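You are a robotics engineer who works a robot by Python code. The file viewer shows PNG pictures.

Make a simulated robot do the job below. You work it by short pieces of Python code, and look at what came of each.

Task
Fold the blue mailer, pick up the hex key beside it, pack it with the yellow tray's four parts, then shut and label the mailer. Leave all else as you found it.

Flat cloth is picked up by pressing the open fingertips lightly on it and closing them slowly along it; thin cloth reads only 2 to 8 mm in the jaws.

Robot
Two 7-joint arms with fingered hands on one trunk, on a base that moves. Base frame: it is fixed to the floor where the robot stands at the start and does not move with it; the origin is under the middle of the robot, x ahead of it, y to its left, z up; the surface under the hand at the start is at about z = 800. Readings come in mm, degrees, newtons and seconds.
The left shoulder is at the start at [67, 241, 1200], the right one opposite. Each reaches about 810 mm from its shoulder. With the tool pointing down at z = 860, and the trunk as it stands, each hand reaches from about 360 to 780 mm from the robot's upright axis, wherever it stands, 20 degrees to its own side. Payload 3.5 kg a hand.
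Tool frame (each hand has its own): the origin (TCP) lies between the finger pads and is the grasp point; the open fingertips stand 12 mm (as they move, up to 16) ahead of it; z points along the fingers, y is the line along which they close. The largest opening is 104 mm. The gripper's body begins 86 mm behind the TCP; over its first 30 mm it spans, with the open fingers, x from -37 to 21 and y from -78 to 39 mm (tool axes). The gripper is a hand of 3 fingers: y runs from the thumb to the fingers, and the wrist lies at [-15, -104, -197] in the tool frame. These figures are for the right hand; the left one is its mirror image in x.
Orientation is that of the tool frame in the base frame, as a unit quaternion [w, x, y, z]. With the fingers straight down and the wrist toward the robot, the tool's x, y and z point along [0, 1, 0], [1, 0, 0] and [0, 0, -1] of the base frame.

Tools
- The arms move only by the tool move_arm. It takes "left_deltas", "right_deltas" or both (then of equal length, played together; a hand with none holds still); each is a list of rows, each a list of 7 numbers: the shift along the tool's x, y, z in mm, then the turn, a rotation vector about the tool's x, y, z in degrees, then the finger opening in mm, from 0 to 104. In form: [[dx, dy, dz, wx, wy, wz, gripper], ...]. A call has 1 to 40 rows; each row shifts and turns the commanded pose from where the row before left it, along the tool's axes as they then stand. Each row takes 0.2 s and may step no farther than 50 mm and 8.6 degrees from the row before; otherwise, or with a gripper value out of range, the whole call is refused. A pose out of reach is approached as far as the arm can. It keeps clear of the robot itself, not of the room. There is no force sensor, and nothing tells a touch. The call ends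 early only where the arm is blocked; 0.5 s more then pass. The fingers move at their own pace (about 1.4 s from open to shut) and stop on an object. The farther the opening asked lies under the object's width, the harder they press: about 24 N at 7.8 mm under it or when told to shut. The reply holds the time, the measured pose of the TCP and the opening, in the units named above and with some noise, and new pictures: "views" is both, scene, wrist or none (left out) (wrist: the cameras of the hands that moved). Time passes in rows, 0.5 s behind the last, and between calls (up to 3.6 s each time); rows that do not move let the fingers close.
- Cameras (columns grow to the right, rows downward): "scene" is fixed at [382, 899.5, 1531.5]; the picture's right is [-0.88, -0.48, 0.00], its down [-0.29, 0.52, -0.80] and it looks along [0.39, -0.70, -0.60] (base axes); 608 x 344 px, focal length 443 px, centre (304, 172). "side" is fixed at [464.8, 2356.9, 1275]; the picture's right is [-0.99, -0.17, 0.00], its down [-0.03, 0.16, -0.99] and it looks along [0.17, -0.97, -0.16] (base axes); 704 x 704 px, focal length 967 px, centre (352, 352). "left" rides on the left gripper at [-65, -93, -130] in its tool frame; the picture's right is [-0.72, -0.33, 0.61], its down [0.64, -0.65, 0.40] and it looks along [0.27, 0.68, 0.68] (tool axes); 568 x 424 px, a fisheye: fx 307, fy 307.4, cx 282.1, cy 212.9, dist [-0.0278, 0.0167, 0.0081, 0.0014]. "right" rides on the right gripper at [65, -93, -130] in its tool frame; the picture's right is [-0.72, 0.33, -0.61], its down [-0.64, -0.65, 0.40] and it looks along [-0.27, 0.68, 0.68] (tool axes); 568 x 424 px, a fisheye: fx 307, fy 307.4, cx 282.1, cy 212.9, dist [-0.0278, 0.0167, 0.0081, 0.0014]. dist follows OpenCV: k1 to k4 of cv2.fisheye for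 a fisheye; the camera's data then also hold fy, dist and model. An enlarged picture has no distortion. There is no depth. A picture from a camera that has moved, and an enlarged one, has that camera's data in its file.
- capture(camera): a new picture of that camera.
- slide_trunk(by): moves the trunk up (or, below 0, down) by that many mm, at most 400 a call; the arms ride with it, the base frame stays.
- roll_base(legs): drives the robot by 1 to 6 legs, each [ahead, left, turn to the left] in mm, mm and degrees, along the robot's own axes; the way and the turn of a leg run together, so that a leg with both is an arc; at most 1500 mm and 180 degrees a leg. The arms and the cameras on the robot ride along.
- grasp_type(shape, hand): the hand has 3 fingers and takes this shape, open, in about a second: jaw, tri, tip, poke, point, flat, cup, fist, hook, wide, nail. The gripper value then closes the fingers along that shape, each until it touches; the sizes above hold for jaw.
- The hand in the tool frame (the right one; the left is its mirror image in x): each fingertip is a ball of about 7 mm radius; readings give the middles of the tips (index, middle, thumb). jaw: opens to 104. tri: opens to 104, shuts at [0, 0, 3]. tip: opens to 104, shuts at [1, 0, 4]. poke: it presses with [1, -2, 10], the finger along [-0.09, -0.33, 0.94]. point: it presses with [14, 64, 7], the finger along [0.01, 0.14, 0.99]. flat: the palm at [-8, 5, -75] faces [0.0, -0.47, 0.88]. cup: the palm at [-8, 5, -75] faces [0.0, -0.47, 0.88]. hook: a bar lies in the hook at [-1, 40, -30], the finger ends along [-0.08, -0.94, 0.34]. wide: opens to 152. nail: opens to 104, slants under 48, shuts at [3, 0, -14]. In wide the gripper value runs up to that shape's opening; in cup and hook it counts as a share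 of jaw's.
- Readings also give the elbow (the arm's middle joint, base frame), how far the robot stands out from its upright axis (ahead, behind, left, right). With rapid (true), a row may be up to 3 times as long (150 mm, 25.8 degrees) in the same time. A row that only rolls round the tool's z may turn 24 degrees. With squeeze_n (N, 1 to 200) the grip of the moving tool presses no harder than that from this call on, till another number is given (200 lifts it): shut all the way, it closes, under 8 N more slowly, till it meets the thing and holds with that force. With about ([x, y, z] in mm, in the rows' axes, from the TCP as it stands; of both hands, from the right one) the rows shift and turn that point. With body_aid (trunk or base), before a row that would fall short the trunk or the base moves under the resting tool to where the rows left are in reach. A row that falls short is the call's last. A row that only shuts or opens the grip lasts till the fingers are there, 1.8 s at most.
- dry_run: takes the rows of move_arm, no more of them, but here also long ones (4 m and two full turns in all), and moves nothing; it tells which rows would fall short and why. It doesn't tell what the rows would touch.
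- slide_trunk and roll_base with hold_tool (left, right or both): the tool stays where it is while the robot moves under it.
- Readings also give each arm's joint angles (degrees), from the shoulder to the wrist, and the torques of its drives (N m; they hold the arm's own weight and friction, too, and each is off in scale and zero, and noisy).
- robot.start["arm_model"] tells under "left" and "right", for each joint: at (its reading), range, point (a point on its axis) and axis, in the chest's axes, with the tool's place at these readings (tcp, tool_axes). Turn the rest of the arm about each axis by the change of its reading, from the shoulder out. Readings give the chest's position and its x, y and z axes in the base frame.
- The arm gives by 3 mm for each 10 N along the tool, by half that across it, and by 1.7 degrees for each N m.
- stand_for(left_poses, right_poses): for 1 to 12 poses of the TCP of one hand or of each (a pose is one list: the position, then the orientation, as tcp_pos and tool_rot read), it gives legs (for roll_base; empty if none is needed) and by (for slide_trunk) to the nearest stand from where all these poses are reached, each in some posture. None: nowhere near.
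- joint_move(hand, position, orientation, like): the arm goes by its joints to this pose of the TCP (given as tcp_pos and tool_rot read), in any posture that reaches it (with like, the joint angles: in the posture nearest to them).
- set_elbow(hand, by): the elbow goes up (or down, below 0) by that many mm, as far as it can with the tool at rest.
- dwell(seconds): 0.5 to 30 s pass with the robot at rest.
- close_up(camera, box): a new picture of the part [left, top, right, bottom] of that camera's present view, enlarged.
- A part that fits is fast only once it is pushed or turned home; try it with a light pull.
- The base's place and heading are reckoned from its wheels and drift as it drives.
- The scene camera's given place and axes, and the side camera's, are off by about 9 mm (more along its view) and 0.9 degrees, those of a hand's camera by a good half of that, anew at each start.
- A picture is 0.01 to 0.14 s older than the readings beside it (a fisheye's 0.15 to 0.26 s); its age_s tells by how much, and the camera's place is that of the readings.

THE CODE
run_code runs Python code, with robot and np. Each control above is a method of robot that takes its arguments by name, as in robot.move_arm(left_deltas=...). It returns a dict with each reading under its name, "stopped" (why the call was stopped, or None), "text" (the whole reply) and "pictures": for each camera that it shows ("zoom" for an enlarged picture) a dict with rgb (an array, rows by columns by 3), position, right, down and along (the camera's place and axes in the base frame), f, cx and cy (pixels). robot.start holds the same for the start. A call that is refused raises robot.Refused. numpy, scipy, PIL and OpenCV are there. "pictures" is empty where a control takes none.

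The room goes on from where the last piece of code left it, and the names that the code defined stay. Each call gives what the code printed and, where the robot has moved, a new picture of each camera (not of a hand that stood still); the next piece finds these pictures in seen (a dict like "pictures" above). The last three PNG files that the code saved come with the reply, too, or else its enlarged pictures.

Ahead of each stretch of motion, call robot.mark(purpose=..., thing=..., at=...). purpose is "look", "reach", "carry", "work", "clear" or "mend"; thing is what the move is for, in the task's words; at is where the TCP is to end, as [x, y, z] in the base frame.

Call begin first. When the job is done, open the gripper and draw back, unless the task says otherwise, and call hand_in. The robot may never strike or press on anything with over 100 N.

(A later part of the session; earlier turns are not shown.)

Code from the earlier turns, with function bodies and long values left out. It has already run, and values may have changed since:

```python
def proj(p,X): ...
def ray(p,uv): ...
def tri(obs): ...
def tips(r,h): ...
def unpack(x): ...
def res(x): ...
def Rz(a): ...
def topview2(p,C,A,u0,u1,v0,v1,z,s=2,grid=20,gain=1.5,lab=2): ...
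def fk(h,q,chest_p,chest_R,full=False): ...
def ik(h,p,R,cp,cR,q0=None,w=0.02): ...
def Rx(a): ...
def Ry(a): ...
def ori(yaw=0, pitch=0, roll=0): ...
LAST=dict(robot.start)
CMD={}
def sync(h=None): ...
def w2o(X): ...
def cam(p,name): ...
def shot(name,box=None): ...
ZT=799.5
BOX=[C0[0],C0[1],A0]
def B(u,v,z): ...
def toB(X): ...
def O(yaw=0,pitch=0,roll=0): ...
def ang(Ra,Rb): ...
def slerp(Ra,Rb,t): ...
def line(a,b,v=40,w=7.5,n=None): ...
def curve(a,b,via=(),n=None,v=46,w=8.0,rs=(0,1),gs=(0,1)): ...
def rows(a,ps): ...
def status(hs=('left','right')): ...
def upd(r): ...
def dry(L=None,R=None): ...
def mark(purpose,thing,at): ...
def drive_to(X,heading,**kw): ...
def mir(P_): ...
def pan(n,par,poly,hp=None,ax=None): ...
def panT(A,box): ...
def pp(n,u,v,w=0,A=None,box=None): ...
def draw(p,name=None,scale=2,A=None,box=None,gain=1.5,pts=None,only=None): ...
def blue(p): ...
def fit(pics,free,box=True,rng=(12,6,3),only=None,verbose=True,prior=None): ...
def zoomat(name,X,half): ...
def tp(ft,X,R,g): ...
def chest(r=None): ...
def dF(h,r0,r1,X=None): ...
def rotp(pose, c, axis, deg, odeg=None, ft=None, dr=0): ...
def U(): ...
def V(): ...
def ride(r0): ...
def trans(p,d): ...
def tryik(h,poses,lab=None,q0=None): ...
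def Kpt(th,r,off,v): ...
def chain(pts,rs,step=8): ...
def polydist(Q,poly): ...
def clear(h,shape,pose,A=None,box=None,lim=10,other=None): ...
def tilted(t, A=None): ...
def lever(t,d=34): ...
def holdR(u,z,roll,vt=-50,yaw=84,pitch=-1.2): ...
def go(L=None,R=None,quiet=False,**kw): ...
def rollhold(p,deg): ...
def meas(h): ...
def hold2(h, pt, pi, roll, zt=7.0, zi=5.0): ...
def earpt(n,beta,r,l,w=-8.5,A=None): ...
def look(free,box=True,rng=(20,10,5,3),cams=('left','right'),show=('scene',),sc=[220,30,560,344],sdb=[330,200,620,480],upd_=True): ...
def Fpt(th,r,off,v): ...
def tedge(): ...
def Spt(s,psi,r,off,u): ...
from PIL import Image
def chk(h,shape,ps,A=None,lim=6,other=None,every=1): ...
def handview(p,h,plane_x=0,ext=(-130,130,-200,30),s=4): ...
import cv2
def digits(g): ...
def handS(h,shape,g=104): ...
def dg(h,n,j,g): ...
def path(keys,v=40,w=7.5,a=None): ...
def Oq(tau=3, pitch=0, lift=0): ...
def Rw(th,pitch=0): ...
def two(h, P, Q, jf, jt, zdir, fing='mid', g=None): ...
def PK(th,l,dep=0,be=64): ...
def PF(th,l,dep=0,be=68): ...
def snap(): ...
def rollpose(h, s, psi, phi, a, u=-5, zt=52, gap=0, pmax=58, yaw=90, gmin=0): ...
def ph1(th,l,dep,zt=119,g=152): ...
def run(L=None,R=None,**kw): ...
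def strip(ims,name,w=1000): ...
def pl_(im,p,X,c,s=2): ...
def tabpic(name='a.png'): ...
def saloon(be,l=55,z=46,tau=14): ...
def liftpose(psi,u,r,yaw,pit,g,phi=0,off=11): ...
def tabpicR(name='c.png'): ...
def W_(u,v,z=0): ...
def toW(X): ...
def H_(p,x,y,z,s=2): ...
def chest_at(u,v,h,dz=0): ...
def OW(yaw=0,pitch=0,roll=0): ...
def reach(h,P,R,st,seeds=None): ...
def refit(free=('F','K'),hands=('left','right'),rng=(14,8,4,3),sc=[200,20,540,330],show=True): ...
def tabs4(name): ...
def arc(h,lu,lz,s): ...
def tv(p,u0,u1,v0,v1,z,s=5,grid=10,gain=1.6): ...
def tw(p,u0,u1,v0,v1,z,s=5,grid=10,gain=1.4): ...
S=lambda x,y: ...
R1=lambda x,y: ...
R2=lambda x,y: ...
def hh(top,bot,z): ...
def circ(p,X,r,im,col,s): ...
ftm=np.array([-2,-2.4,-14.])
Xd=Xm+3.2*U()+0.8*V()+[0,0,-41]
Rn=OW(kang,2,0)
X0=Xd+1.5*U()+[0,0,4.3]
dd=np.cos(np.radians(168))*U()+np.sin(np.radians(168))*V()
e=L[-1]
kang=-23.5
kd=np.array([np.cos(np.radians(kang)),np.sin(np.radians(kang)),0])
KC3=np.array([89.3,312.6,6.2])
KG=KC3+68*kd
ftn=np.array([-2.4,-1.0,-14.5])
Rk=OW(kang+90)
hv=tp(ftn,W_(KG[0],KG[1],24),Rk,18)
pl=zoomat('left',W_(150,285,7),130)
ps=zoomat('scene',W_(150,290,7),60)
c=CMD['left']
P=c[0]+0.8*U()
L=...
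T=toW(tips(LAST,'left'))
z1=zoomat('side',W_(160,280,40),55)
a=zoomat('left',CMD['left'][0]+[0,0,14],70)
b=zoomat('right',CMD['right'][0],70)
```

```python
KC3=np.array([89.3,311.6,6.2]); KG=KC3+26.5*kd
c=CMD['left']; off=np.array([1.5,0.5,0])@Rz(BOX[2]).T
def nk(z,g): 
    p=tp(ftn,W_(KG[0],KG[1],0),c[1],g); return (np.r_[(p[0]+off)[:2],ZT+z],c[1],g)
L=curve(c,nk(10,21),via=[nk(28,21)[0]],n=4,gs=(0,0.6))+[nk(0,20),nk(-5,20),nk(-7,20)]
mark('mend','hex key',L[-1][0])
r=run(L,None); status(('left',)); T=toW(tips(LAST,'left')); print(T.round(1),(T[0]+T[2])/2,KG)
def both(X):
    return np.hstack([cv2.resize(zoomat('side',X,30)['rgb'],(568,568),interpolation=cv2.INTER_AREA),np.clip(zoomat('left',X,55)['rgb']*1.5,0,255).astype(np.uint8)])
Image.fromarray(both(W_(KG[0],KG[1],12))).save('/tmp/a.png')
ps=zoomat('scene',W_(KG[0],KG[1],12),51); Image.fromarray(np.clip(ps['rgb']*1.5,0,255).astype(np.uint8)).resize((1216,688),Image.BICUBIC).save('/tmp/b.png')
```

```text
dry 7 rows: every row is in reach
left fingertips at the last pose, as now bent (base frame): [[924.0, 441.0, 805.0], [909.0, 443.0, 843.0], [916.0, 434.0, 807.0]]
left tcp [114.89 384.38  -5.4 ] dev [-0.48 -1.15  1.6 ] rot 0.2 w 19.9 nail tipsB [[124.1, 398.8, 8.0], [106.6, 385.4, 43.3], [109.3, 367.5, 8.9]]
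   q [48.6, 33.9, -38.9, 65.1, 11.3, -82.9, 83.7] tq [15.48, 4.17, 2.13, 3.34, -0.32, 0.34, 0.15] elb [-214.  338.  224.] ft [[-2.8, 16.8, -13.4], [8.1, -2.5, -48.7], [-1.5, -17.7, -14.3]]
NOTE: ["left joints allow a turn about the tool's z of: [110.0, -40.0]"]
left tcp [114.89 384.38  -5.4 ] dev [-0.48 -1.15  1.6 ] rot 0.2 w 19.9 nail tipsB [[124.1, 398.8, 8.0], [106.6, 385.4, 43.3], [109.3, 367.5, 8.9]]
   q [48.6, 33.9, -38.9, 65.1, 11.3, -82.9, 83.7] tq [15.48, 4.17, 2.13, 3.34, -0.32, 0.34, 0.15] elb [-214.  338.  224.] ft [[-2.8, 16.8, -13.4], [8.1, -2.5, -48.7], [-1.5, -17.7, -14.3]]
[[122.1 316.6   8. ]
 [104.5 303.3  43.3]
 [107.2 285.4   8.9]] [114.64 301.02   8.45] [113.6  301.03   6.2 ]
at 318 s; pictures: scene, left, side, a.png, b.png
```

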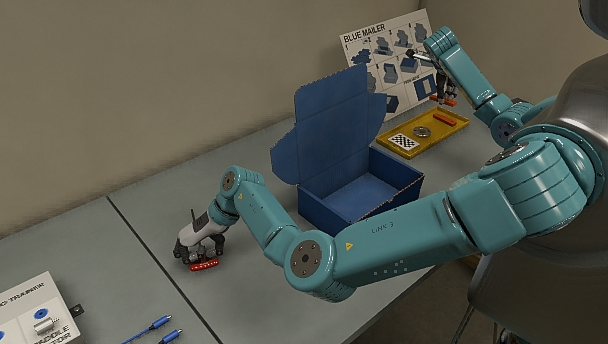

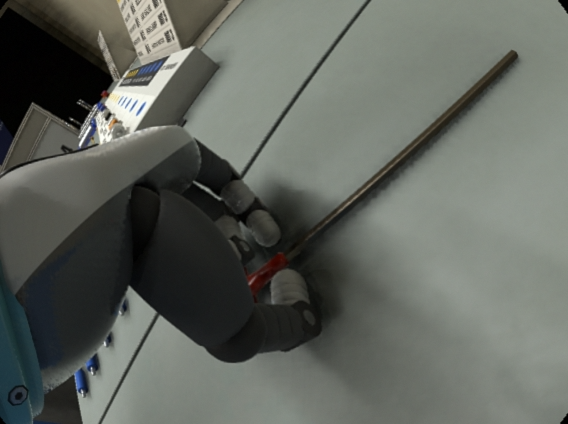

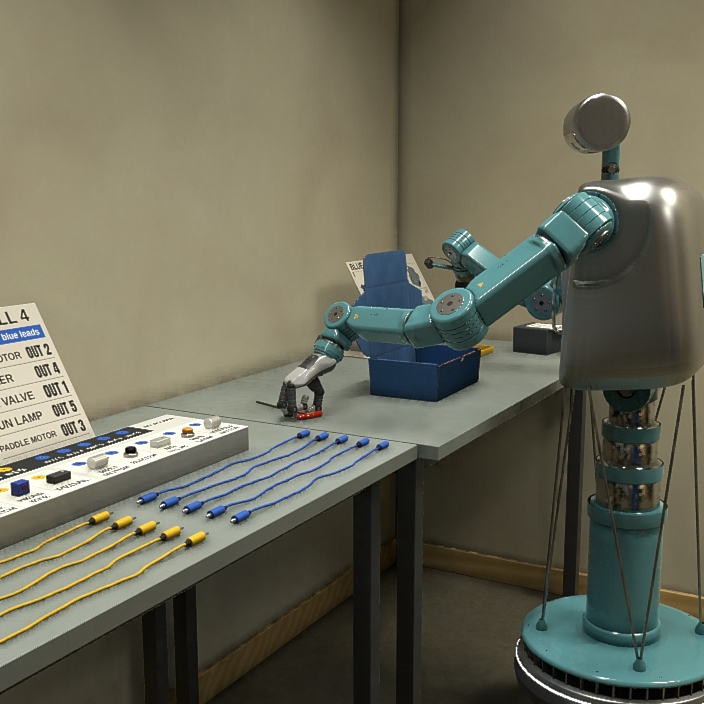

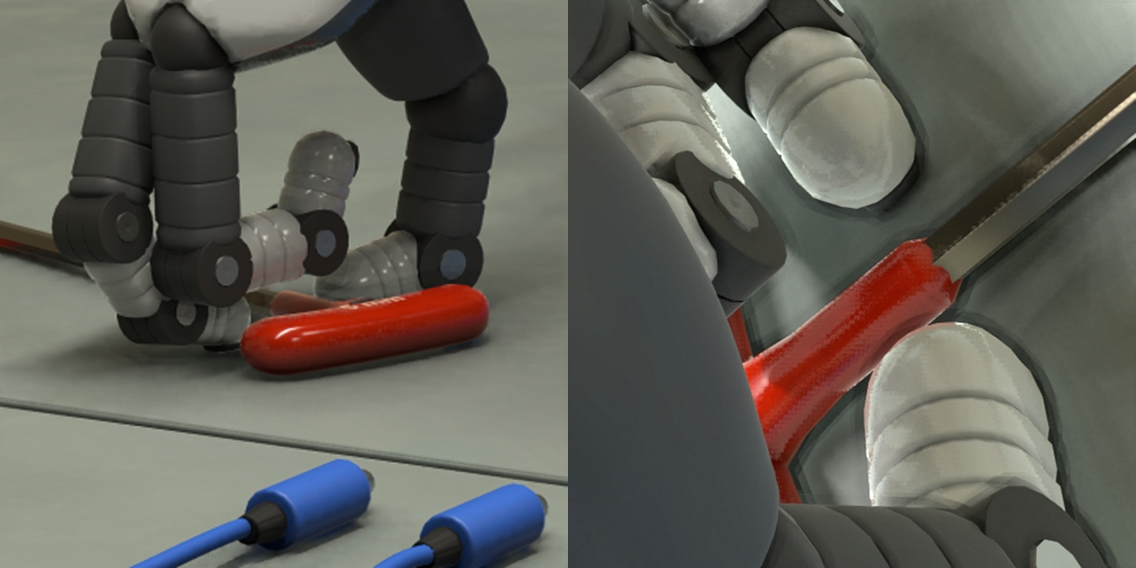

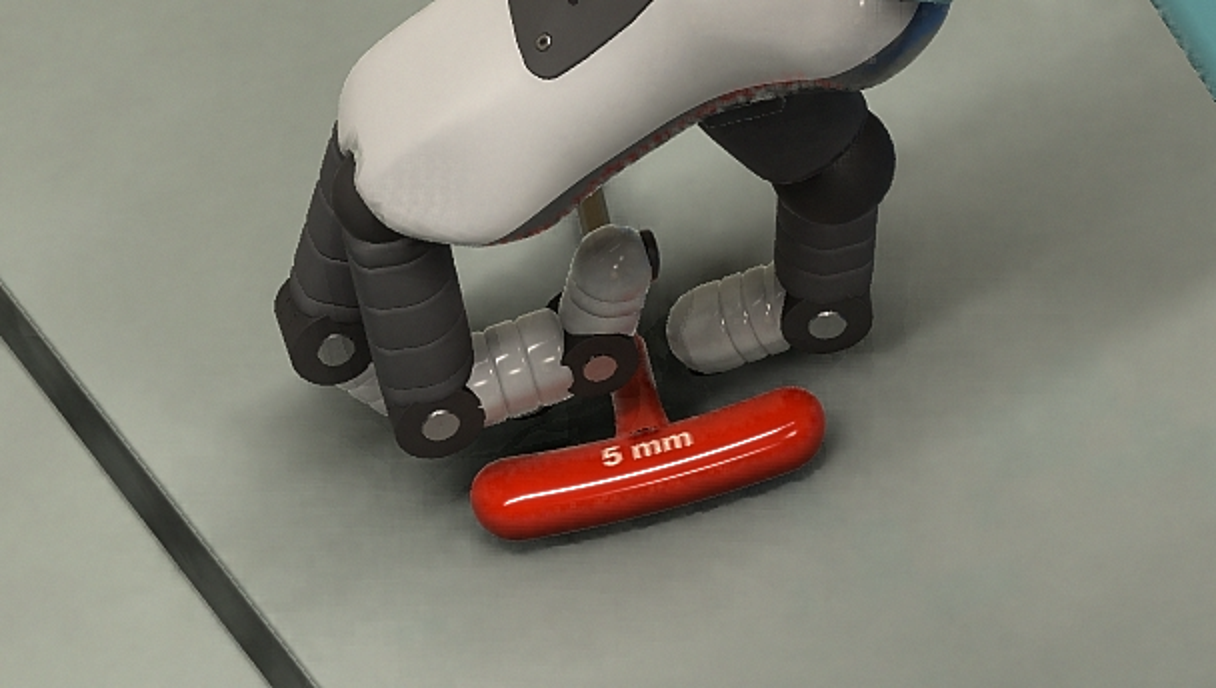

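```python
c=CMD['left']; X=W_(KG[0],KG[1],14)
mark('mend','hex key',c[0])
r=go([(c[0],c[1],0)],None,squeeze_n=5,quiet=True); print('shut',LAST['t'],LAST['left_width'],LAST['left_fingertips'],toW(LAST['left_tcp_pos']))
i1=both(X)
if LAST['left_width']>2.0:
    r=go([(c[0]+[0,0,8*i],c[1],0) for i in range(1,4)],None,quiet=True); print('lift',LAST['t'],LAST['left_width'],LAST['left_fingertips'],toW(LAST['left_tcp_pos']))
    i2=both(X+[0,0,14]); i1=np.vstack([i1,i2])
Image.fromarray(i1).save('/tmp/a.png')
z1=zoomat('side',W_(160,280,30),55); Image.fromarray(z1['rgb']).resize((1056,1056),Image.BICUBIC).save('/tmp/b.png')
```

```text
NOTE: ["left joints allow a turn about the tool's z of: [110.0, -40.0]"]
shut 318.5 9.2 [[-3.2, 10.3, -14.8], [8.1, -2.5, -48.7], [-1.8, -13.1, -14.8]] [113.19 302.06  -5.1 ]
NOTE: ["left joints allow a turn about the tool's z of: [120.0, -40.0]"]
lift 319.6 0.0 [[-4.2, 5.2, -14.2], [8.7, -3.6, -47.6], [-3.1, -8.2, -15.0]] [111.54 301.64  15.6 ]
at 320 s; pictures: scene, left, side, a.png, b.png
```

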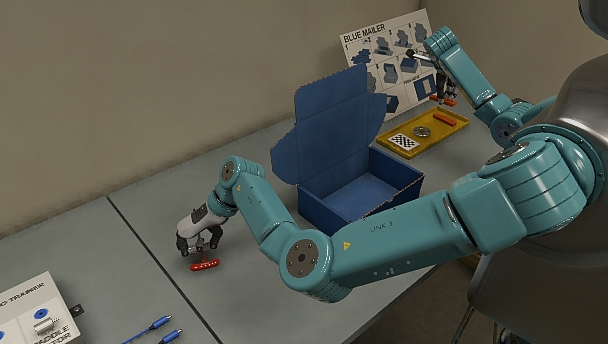

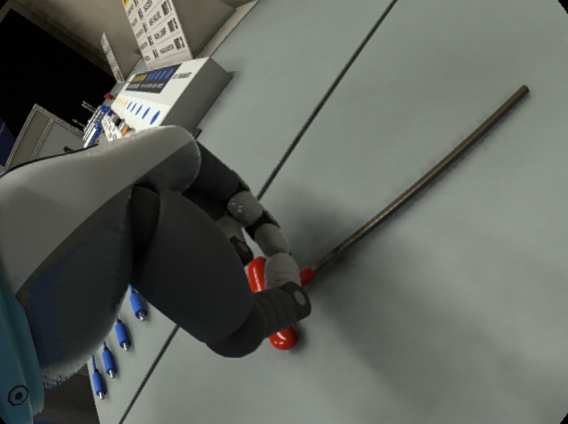

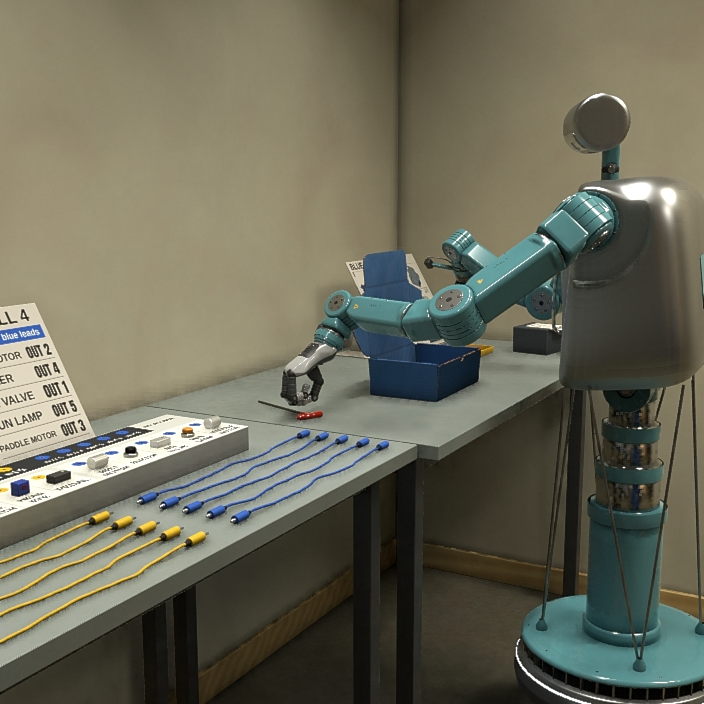

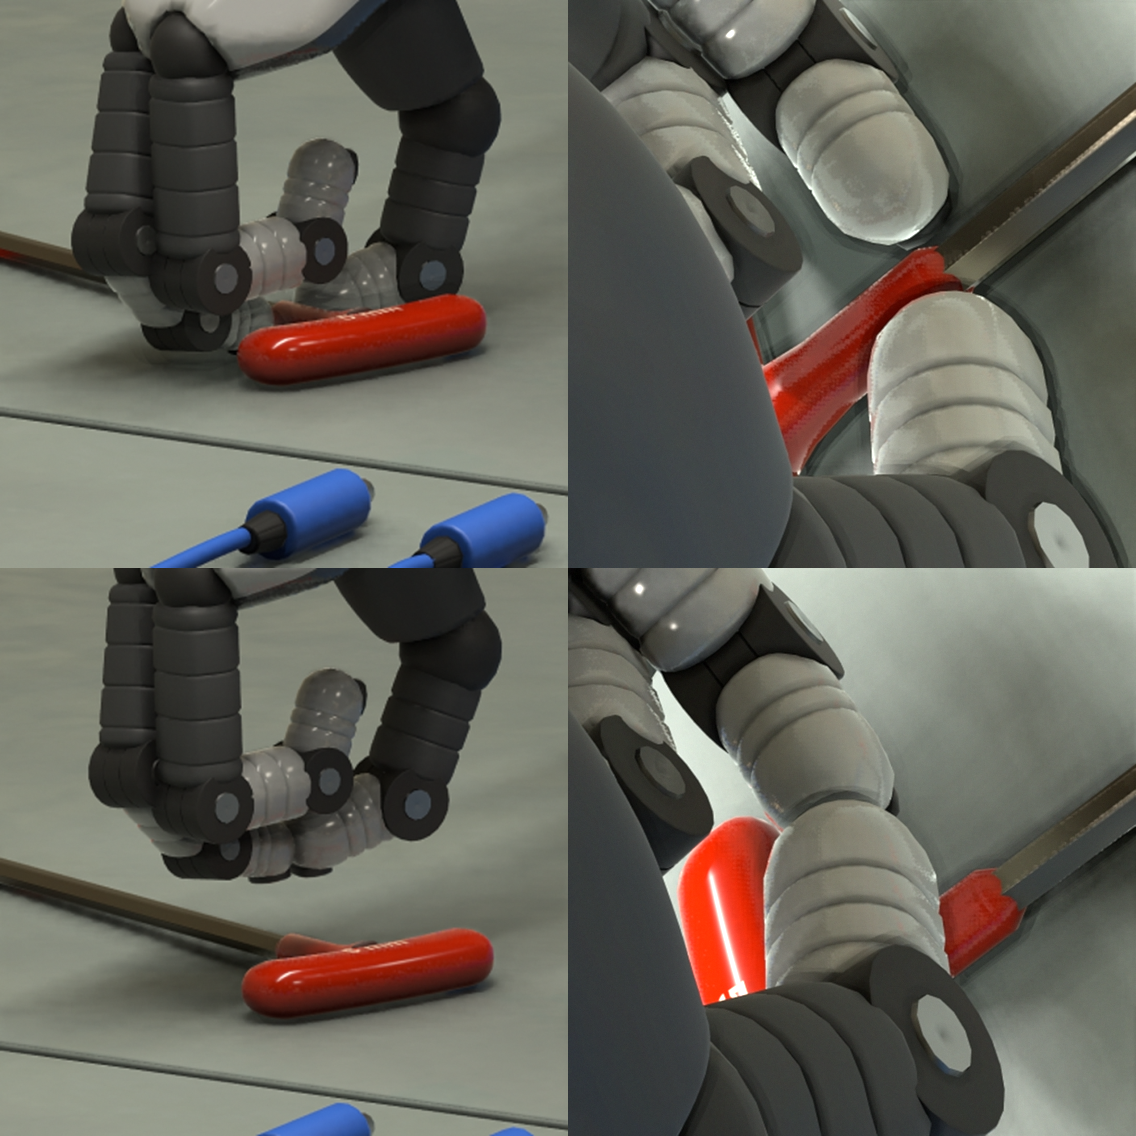

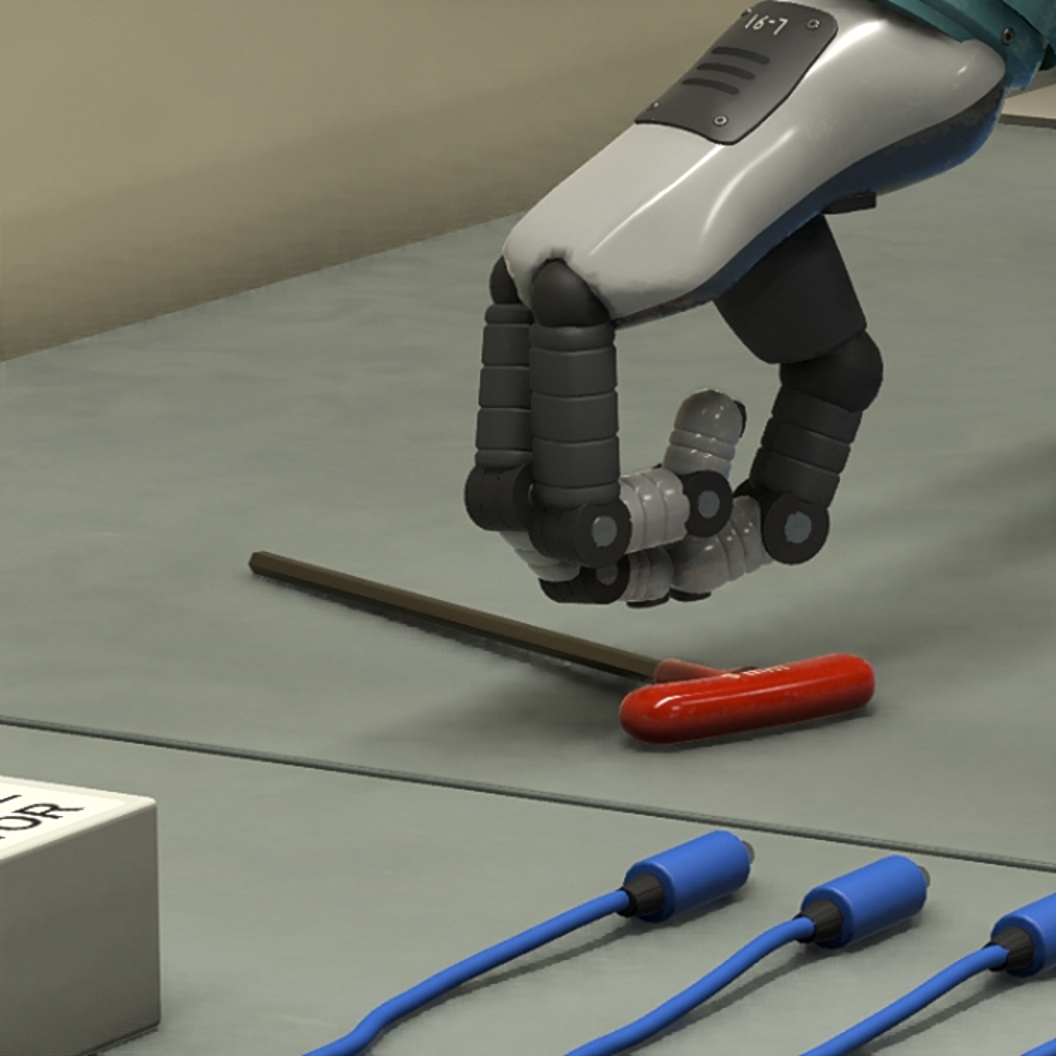

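```python
c=CMD['left']; P=np.r_[c[0][:2],ZT]-0.8*(c[1][:,1])*np.array([1,1,0]); Rk2=Rz(-1.5)@c[1]
L=[(P+[0,0,12],Rk2,20),(P+[0,0,3],Rk2,20),(P+[0,0,-3],Rk2,19),(P+[0,0,-6],Rk2,19),(P+[0,0,-6],Rk2,0),(P+[0,0,-6],Rk2,0),(P+[0,0,-6],Rk2,0)]
mark('mend','hex key',L[-1][0])
t0=LAST['t']
r=go(L,None,squeeze_n=12,quiet=True); print('shut',t0,LAST['t'],LAST['left_width'],LAST['left_fingertips'],toW(LAST['left_tcp_pos']))
i1=both(X)
if LAST['left_width']>2.0:
    r=go([(P+[0,0,z],Rk2,0) for z in (-3,1,6,12)],None,quiet=True); print('lift',LAST['t'],LAST['left_width'],LAST['left_fingertips'],toW(LAST['left_tcp_pos']))
    i2=both(X+[0,0,14]); i1=np.vstack([i1,i2])
Image.fromarray(i1).save('/tmp/a.png')
z1=zoomat('side',W_(160,280,30),55); Image.fromarray(z1['rgb']).resize((1056,1056),Image.BICUBIC).save('/tmp/b.png')
```

```text
NOTE: ["left joints allow a turn about the tool's z of: [110.0, -40.0]"]
shut 319.6 322.6 2.7 [[-4.0, 5.8, -13.7], [8.7, -3.6, -55.8], [-3.0, -10.3, -15.6]] [112.07 300.66  -6.5 ]
NOTE: ["left joints allow a turn about the tool's z of: [110.0, -40.0]"]
lift 323.7 2.4 [[-4.0, 5.8, -13.7], [9.4, -2.6, -59.3], [-3.0, -10.3, -15.6]] [112.27 301.66  11.2 ]
at 324 s; pictures: scene, left, side, a.png, b.png
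```

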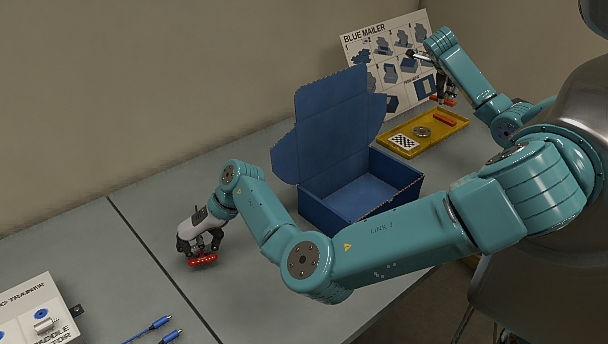

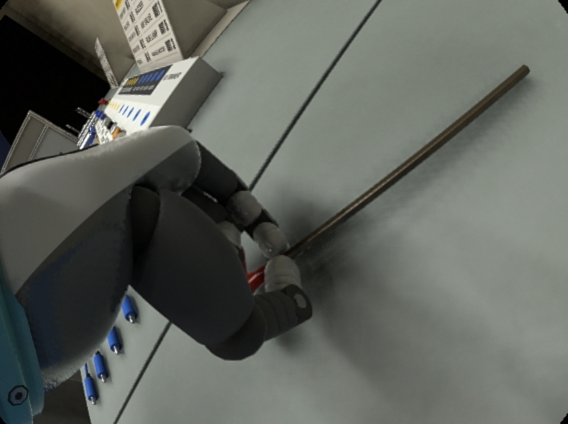

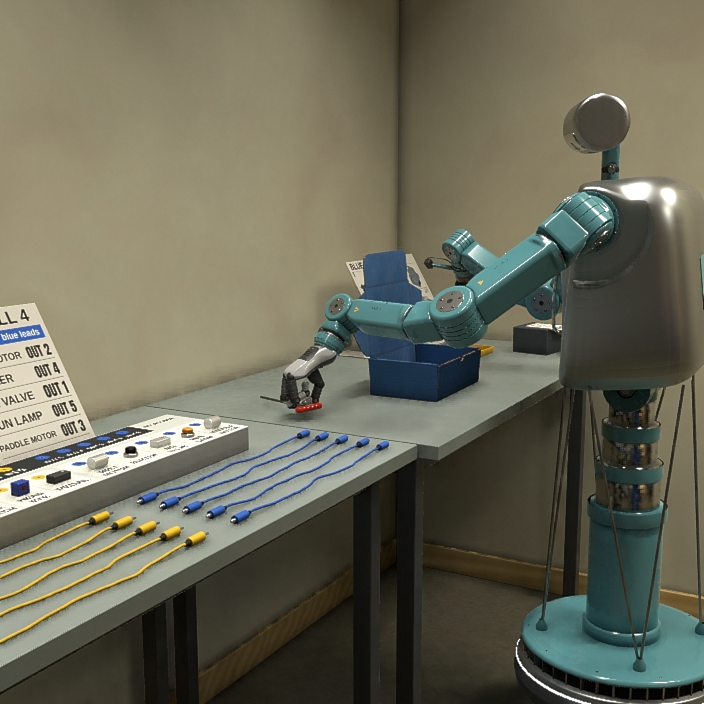

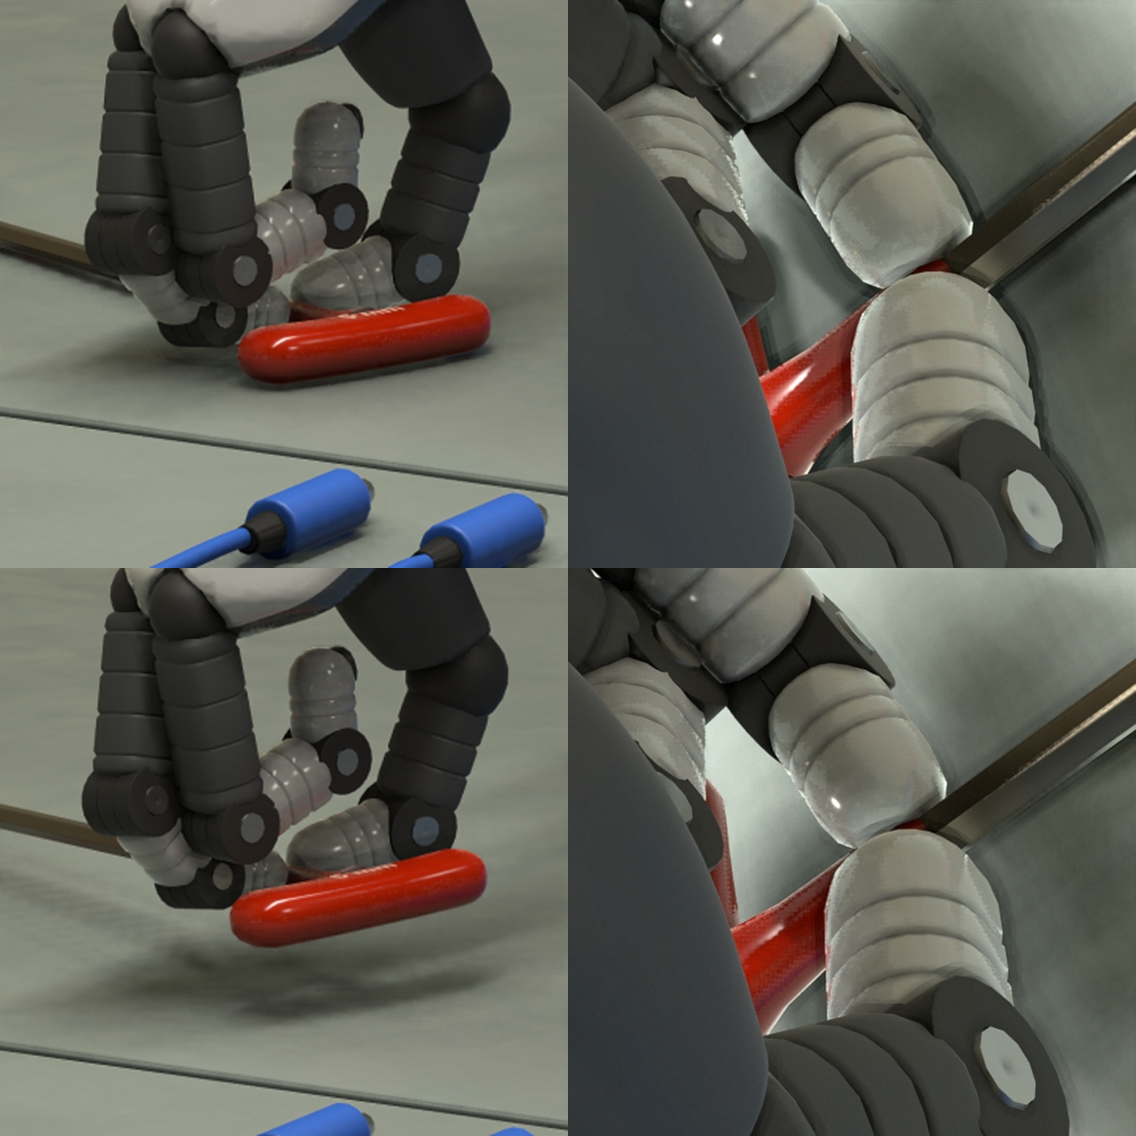

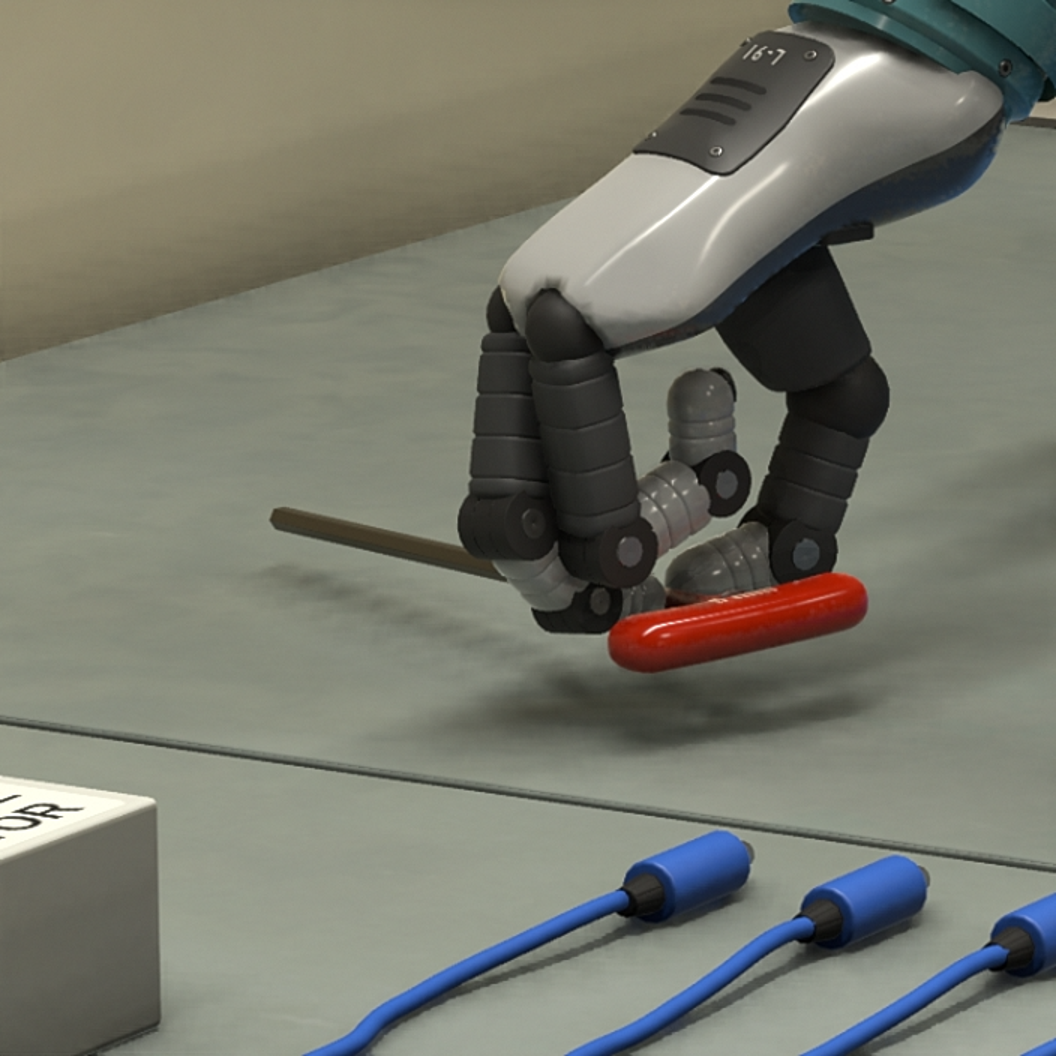

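```python
z1=zoomat('side',W_(160,280,30),55); Image.fromarray(z1['rgb']).resize((1056,1056),Image.BICUBIC).save('/tmp/a.png')
pl=shot('left'); zl=shot('left',[440,30,560,150]); Image.fromarray(zl['rgb']).save('/tmp/b.png')
print(LAST['t'])
```

```text
323.7
at 324 s; pictures: a.png, b.png
```

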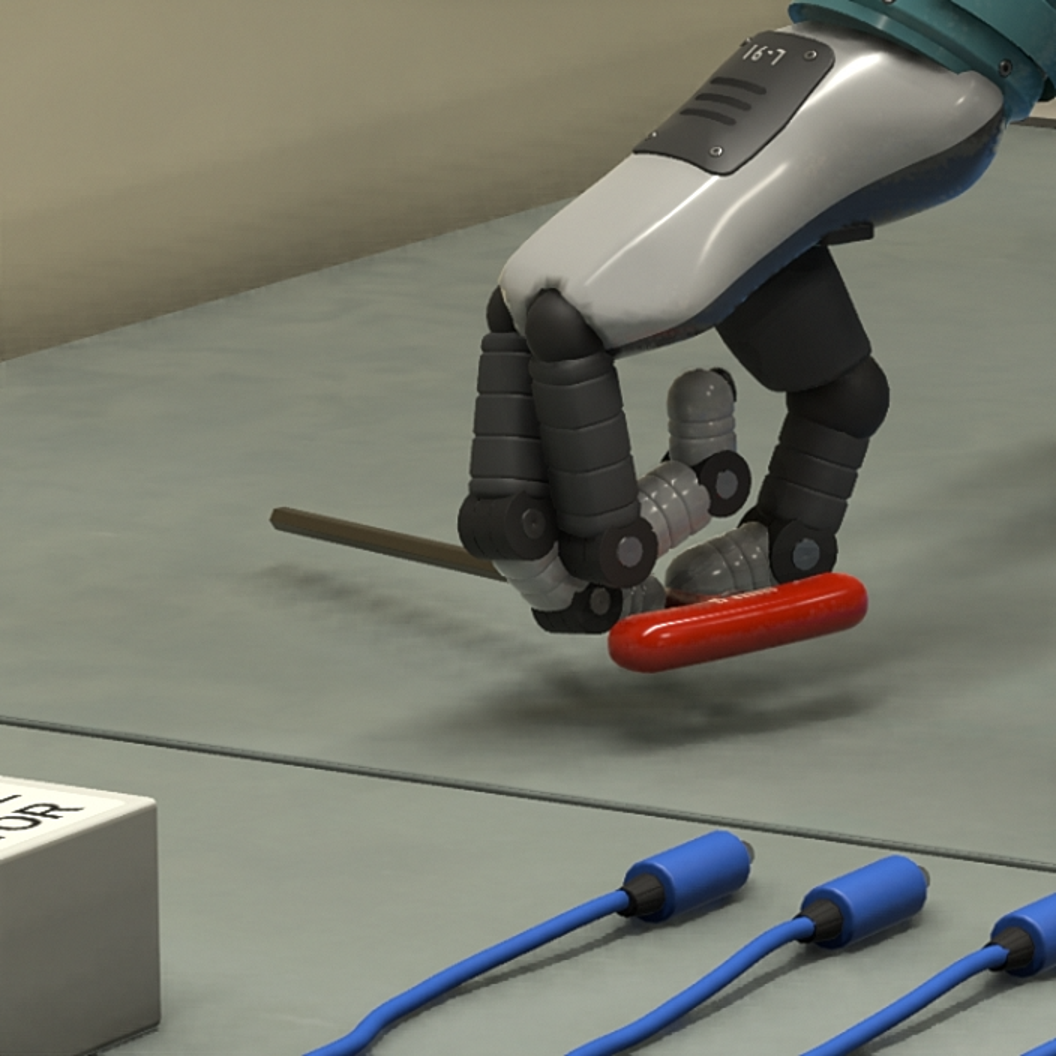

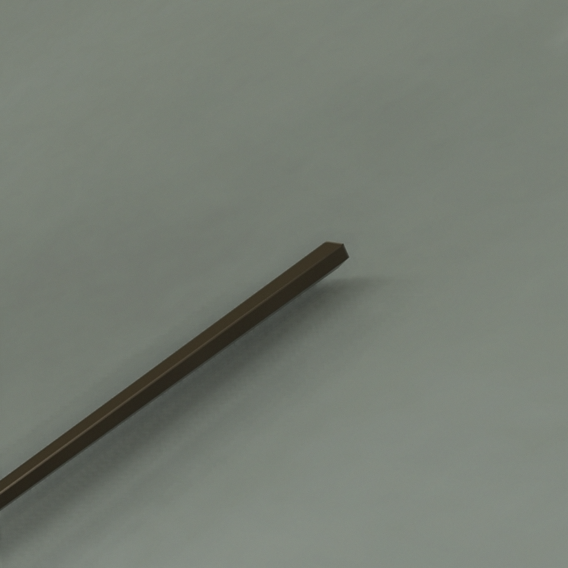

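```python
Xt,e=tri([(z1,(274/1.5,518/1.5)),(zl,(342,250))]); m=meas('left'); tipT=(Xt-m[0])@m[1]; print('tip',toW(Xt),e,tipT)
pinT=np.array([-3.5,-2.2,-11.5]); kdT=(tipT-pinT)/np.linalg.norm(tipT-pinT); print(kdT,np.linalg.norm(tipT-pinT))
dyaw=np.degrees(np.arctan2(kdT[1],-kdT[0])); print('key yaw = tool yaw -90 +',dyaw)
Rp=O(-76+90-dyaw,5)
PK=tp(pinT,B(24,57,10.5),Rp,0); HKp=tp(pinT,B(20,57,125),Rp,0)
c=CMD['left']
L=curve(c,HKp,via=[c[0]+[0,0,70],B(0,430,150),B(-5,200,135)],v=40,w=6,rs=(0.05,0.7))
tt=np.array([toB(p[0]+p[1]@tipT) for p in L]); print(len(L)); print(tt.round().tolist())
print(toB(PK[0]+PK[1]@tipT),clear('left','jaw',(PK[0]+[0,0,14],PK[1],10),lim=20))
assert all((t[0]<72 or t[1]>225) for t in tt) and all((t[2]>105 or t[1]>175) for t in tt)
mark('carry','hex key',PK[0])
r=run(L,None); status(('left',))
pl=shot('left'); Image.fromarray(np.clip(pl['rgb']*1.4,0,255).astype(np.uint8)).resize((1136,848),Image.BICUBIC).save('/tmp/a.png')
print(proj(pl,meas('left')[0]+meas('left')[1]@tipT))
```

```text
tip [262.01 225.63  12.22] [np.float64(0.290908443409262), np.float64(0.29167451462296645)] [-167.82   -6.25   -1.37]
[-1.   -0.02  0.06] 164.67680456761354
key yaw = tool yaw -90 + -1.411180498918562
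17
[[263.0, 307.0, 24.0], [253.0, 297.0, 37.0], [239.0, 287.0, 51.0], [222.0, 276.0, 66.0], [201.0, 264.0, 81.0], [178.0, 249.0, 95.0], [153.0, 228.0, 107.0], [128.0, 203.0, 117.0], [105.0, 172.0, 124.0], [83.0, 135.0, 128.0], [64.0, 95.0, 130.0], [49.0, 54.0, 129.0], [49.0, 15.0, 128.0], [50.0, -21.0, 125.0], [53.0, -54.0, 121.0], [57.0, -81.0, 118.0], [61.0, -102.0, 115.0]]
[  64.63 -102.24    0.06] {'mid:base': 0.3, 'mid:table': 3.3, 'idx:base': 0.4, 'idx:table': 3.4, 'thb:base': -1.8, 'thb:table': 1.2}
Traceback (most recent call last):
  File "code138", line 10, in <module>
    assert all((t[0]<72 or t[1]>225) for t in tt) and all((t[2]>105 or t[1]>175) for t in tt)
           ^^^^^^^^^^^^^^^^^^^^^^^^^^^^^^^^^^^^^^^^^^^^^^^^^^^^^^^^^^^^^^^^^^^^^^^^^^^^^^^^^^
AssertionError
at 324 s; pictures: none, as the robot has not moved
```

```python
best=min((-2.2,2.2),key=lambda ro:abs(toB(tp(pinT,B(24,57,10.5),O(15.4,5,ro),0)[0]+O(15.4,5,ro)@tipT)[2]-6.3))
Rp=O(15.4,5,best); PK=tp(pinT,B(24,57,10.5),Rp,0); HKp=tp(pinT,B(20,57,125),Rp,0); print(best,toB(PK[0]+PK[1]@tipT))
L=curve(c,HKp,via=[B(70,400,90),B(-60,470,150),B(-20,220,135)],v=42,w=7,rs=(0.0,0.55))
tt=np.array([toB(p[0]+p[1]@tipT) for p in L]); print(len(L)); print(tt.round().tolist())
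assert all((t[0]<72 or t[1]>225) for t in tt) and all((t[2]>105 or t[1]>175) for t in tt)
mark('carry','hex key',PK[0])
r=run(L,None); status(('left',))
pl=shot('left'); Image.fromarray(np.clip(pl['rgb']*1.4,0,255).astype(np.uint8)).resize((1136,848),Image.BICUBIC).save('/tmp/a.png')
print(proj(pl,meas('left')[0]+meas('left')[1]@tipT)*2)
```

```text
-2.2 [  64.67 -102.52    6.37]
18
[[251.0, 298.0, 25.0], [233.0, 290.0, 39.0], [211.0, 282.0, 53.0], [186.0, 276.0, 69.0], [159.0, 268.0, 83.0], [130.0, 258.0, 97.0], [102.0, 243.0, 110.0], [75.0, 224.0, 120.0], [50.0, 199.0, 128.0], [30.0, 169.0, 133.0], [26.0, 137.0, 136.0], [26.0, 100.0, 137.0], [29.0, 60.0, 136.0], [34.0, 20.0, 134.0], [41.0, -17.0, 130.0], [48.0, -51.0, 127.0], [55.0, -80.0, 124.0], [61.0, -103.0, 121.0]]
Traceback (most recent call last):
  File "code139", line 5, in <module>
    assert all((t[0]<72 or t[1]>225) for t in tt) and all((t[2]>105 or t[1]>175) for t in tt)
           ^^^^^^^^^^^^^^^^^^^^^^^^^^^^^^^^^^^^^^^^^^^^^^^^^^^^^^^^^^^^^^^^^^^^^^^^^^^^^^^^^^
AssertionError
at 324 s; pictures: none, as the robot has not moved
```

```python
mark('carry','hex key',PK[0])
r=run(L,None); status(('left',))
pl=shot('left'); Image.fromarray(np.clip(pl['rgb']*1.4,0,255).astype(np.uint8)).resize((1136,848),Image.BICUBIC).save('/tmp/a.png')
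print(proj(pl,meas('left')[0]+meas('left')[1]@tipT)*2)
zt=zoomat('left',B(-43,-122,8),30); zt2=zoomat('left',B(43,-122,8),30)
Image.fromarray(np.clip(np.hstack([zt['rgb'],zt2['rgb']])*1.6,0,255).astype(np.uint8)).save('/tmp/b.png')
```

```text
dry 18 rows: every row is in reach
left fingertips at the last pose, as now bent (base frame): [[737.0, 155.0, 928.0], [725.0, 170.0, 972.0], [721.0, 157.0, 929.0]]
left tcp [ 23.36  62.03 113.7 ] dev [1.09 1.23 0.09] rot 0.5 w 1.3 nail tipsB [[30.2, 57.8, 128.3], [13.1, 71.0, 172.2], [13.1, 56.4, 128.1]]
   q [48.4, 23.8, -55.2, 117.8, 8.8, -105.4, 71.7] tq [14.3, 0.03, 3.08, 3.68, -0.52, 0.56, 0.06] elb [-205.  288.  200.] ft [[-6.4, 6.6, -13.9], [9.4, -2.6, -59.3], [-3.1, -10.2, -15.2]]
NOTE: ["left joints allow a turn about the tool's z of: [250.0, -10.0]"]
left tcp [ 23.36  62.03 113.7 ] dev [1.09 1.23 0.09] rot 0.5 w 1.3 nail tipsB [[30.2, 57.8, 128.3], [13.1, 71.0, 172.2], [13.1, 56.4, 128.1]]
   q [48.4, 23.8, -55.2, 117.8, 8.8, -105.4, 71.7] tq [14.3, 0.03, 3.08, 3.68, -0.52, 0.56, 0.06] elb [-205.  288.  200.] ft [[-6.4, 6.6, -13.9], [9.4, -2.6, -59.3], [-3.1, -10.2, -15.2]]
[[1060.3   137.21]]
at 328 s; pictures: scene, left, side, a.png, b.png
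```

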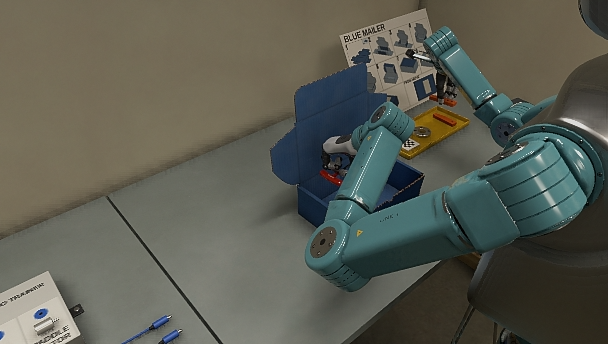

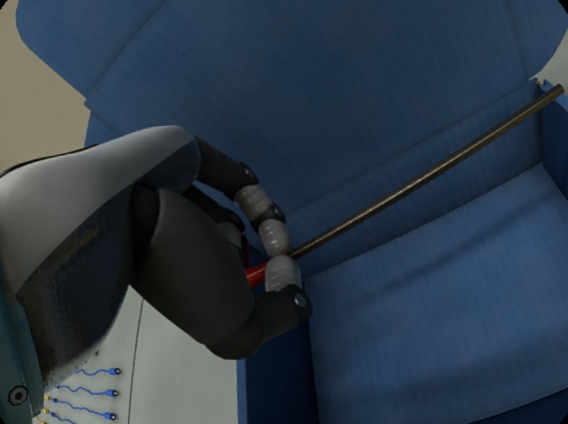

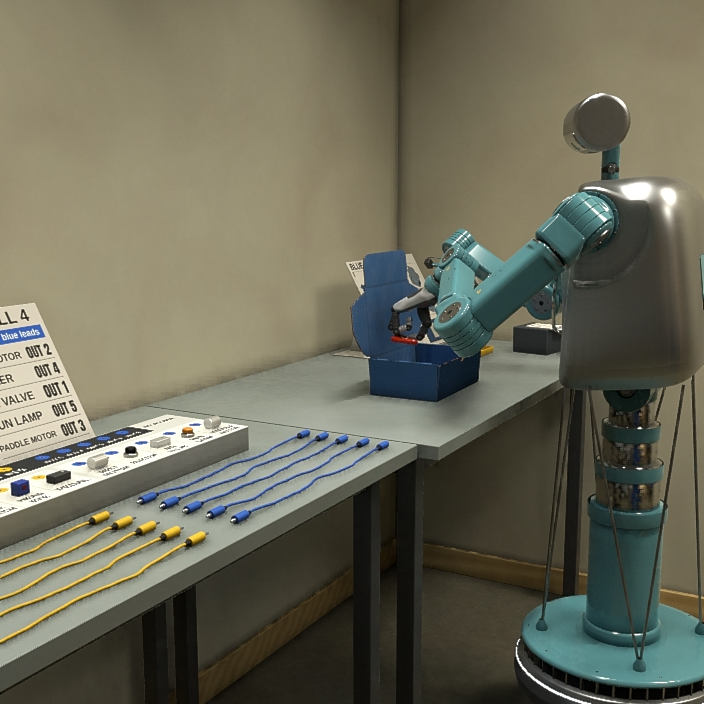

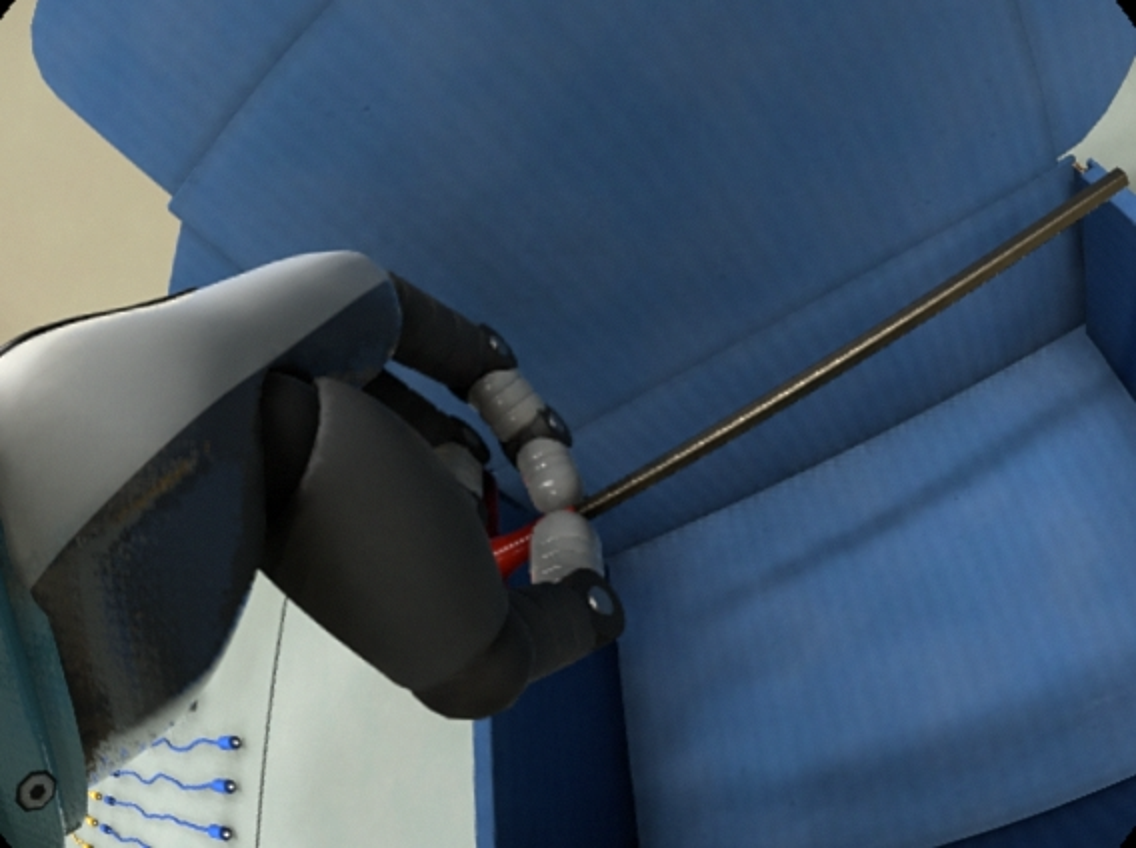

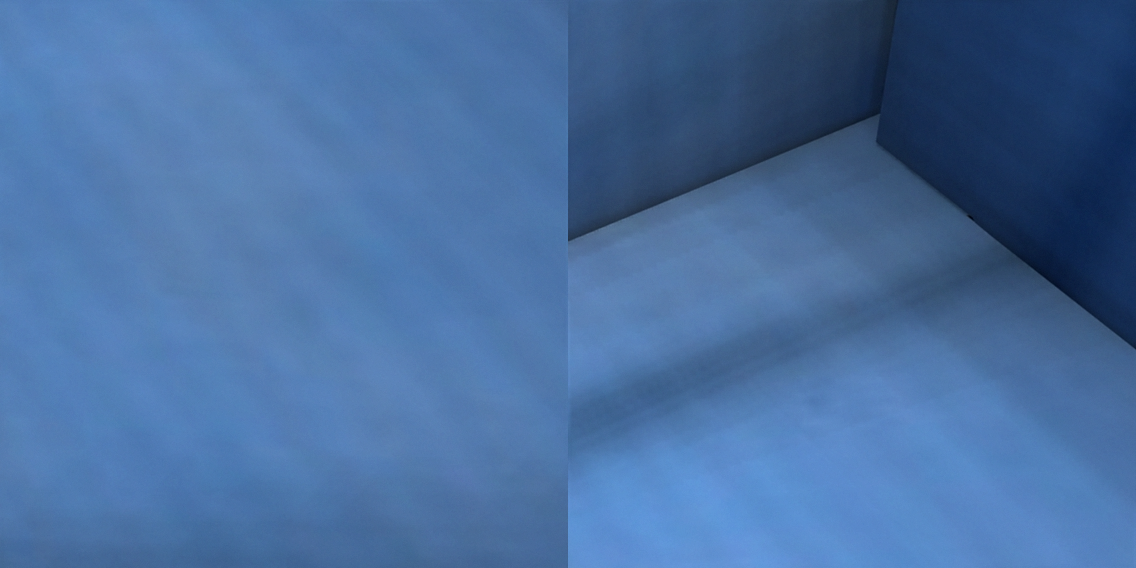

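```python
m=meas('left'); pinT=np.array([-4.7,-1.8,-11.5]); Pp=m[0]+m[1]@pinT
d=ray(pl,(1120/2,180/2)); o=np.array(pl['position']); b=d@(o-Pp); disc=b*b-((o-Pp)@(o-Pp)-164.7**2)
for s in (-b-np.sqrt(disc),-b+np.sqrt(disc)): print(s,toB(o+d*s),(o+d*s-m[0])@m[1])
zt=shot('left',[290,270,350,330]); zt2=shot('left',[290,330,384,424])
Image.fromarray(np.clip(np.hstack([zt['rgb'],zt2['rgb']])*2.2,0,255).astype(np.uint8)).save('/tmp/b.png')
z1=zoomat('side',Pp,45); Image.fromarray(np.clip(z1['rgb']*1.3,0,255).astype(np.uint8)).resize((1056,1056),Image.BICUBIC).save('/tmp/a.png')
print([proj(pl,B(u,122.5,3))[0].round() for u in (70,43,0,-43)], proj(pl,B(80,-122.5,3))*2)
```

```text
-27.678097547392383 [-70.02  -1.55 248.58] [ -40.52  -95.9  -141.84]
175.9803813407199 [  43.95 -105.81  115.85] [-167.13  -25.78    1.44]
[array([305., 290.]), array([308., 317.]), array([313., 362.]), array([318., 409.])] [[1086.49  327.32]]
at 328 s; pictures: b.png, a.png
```

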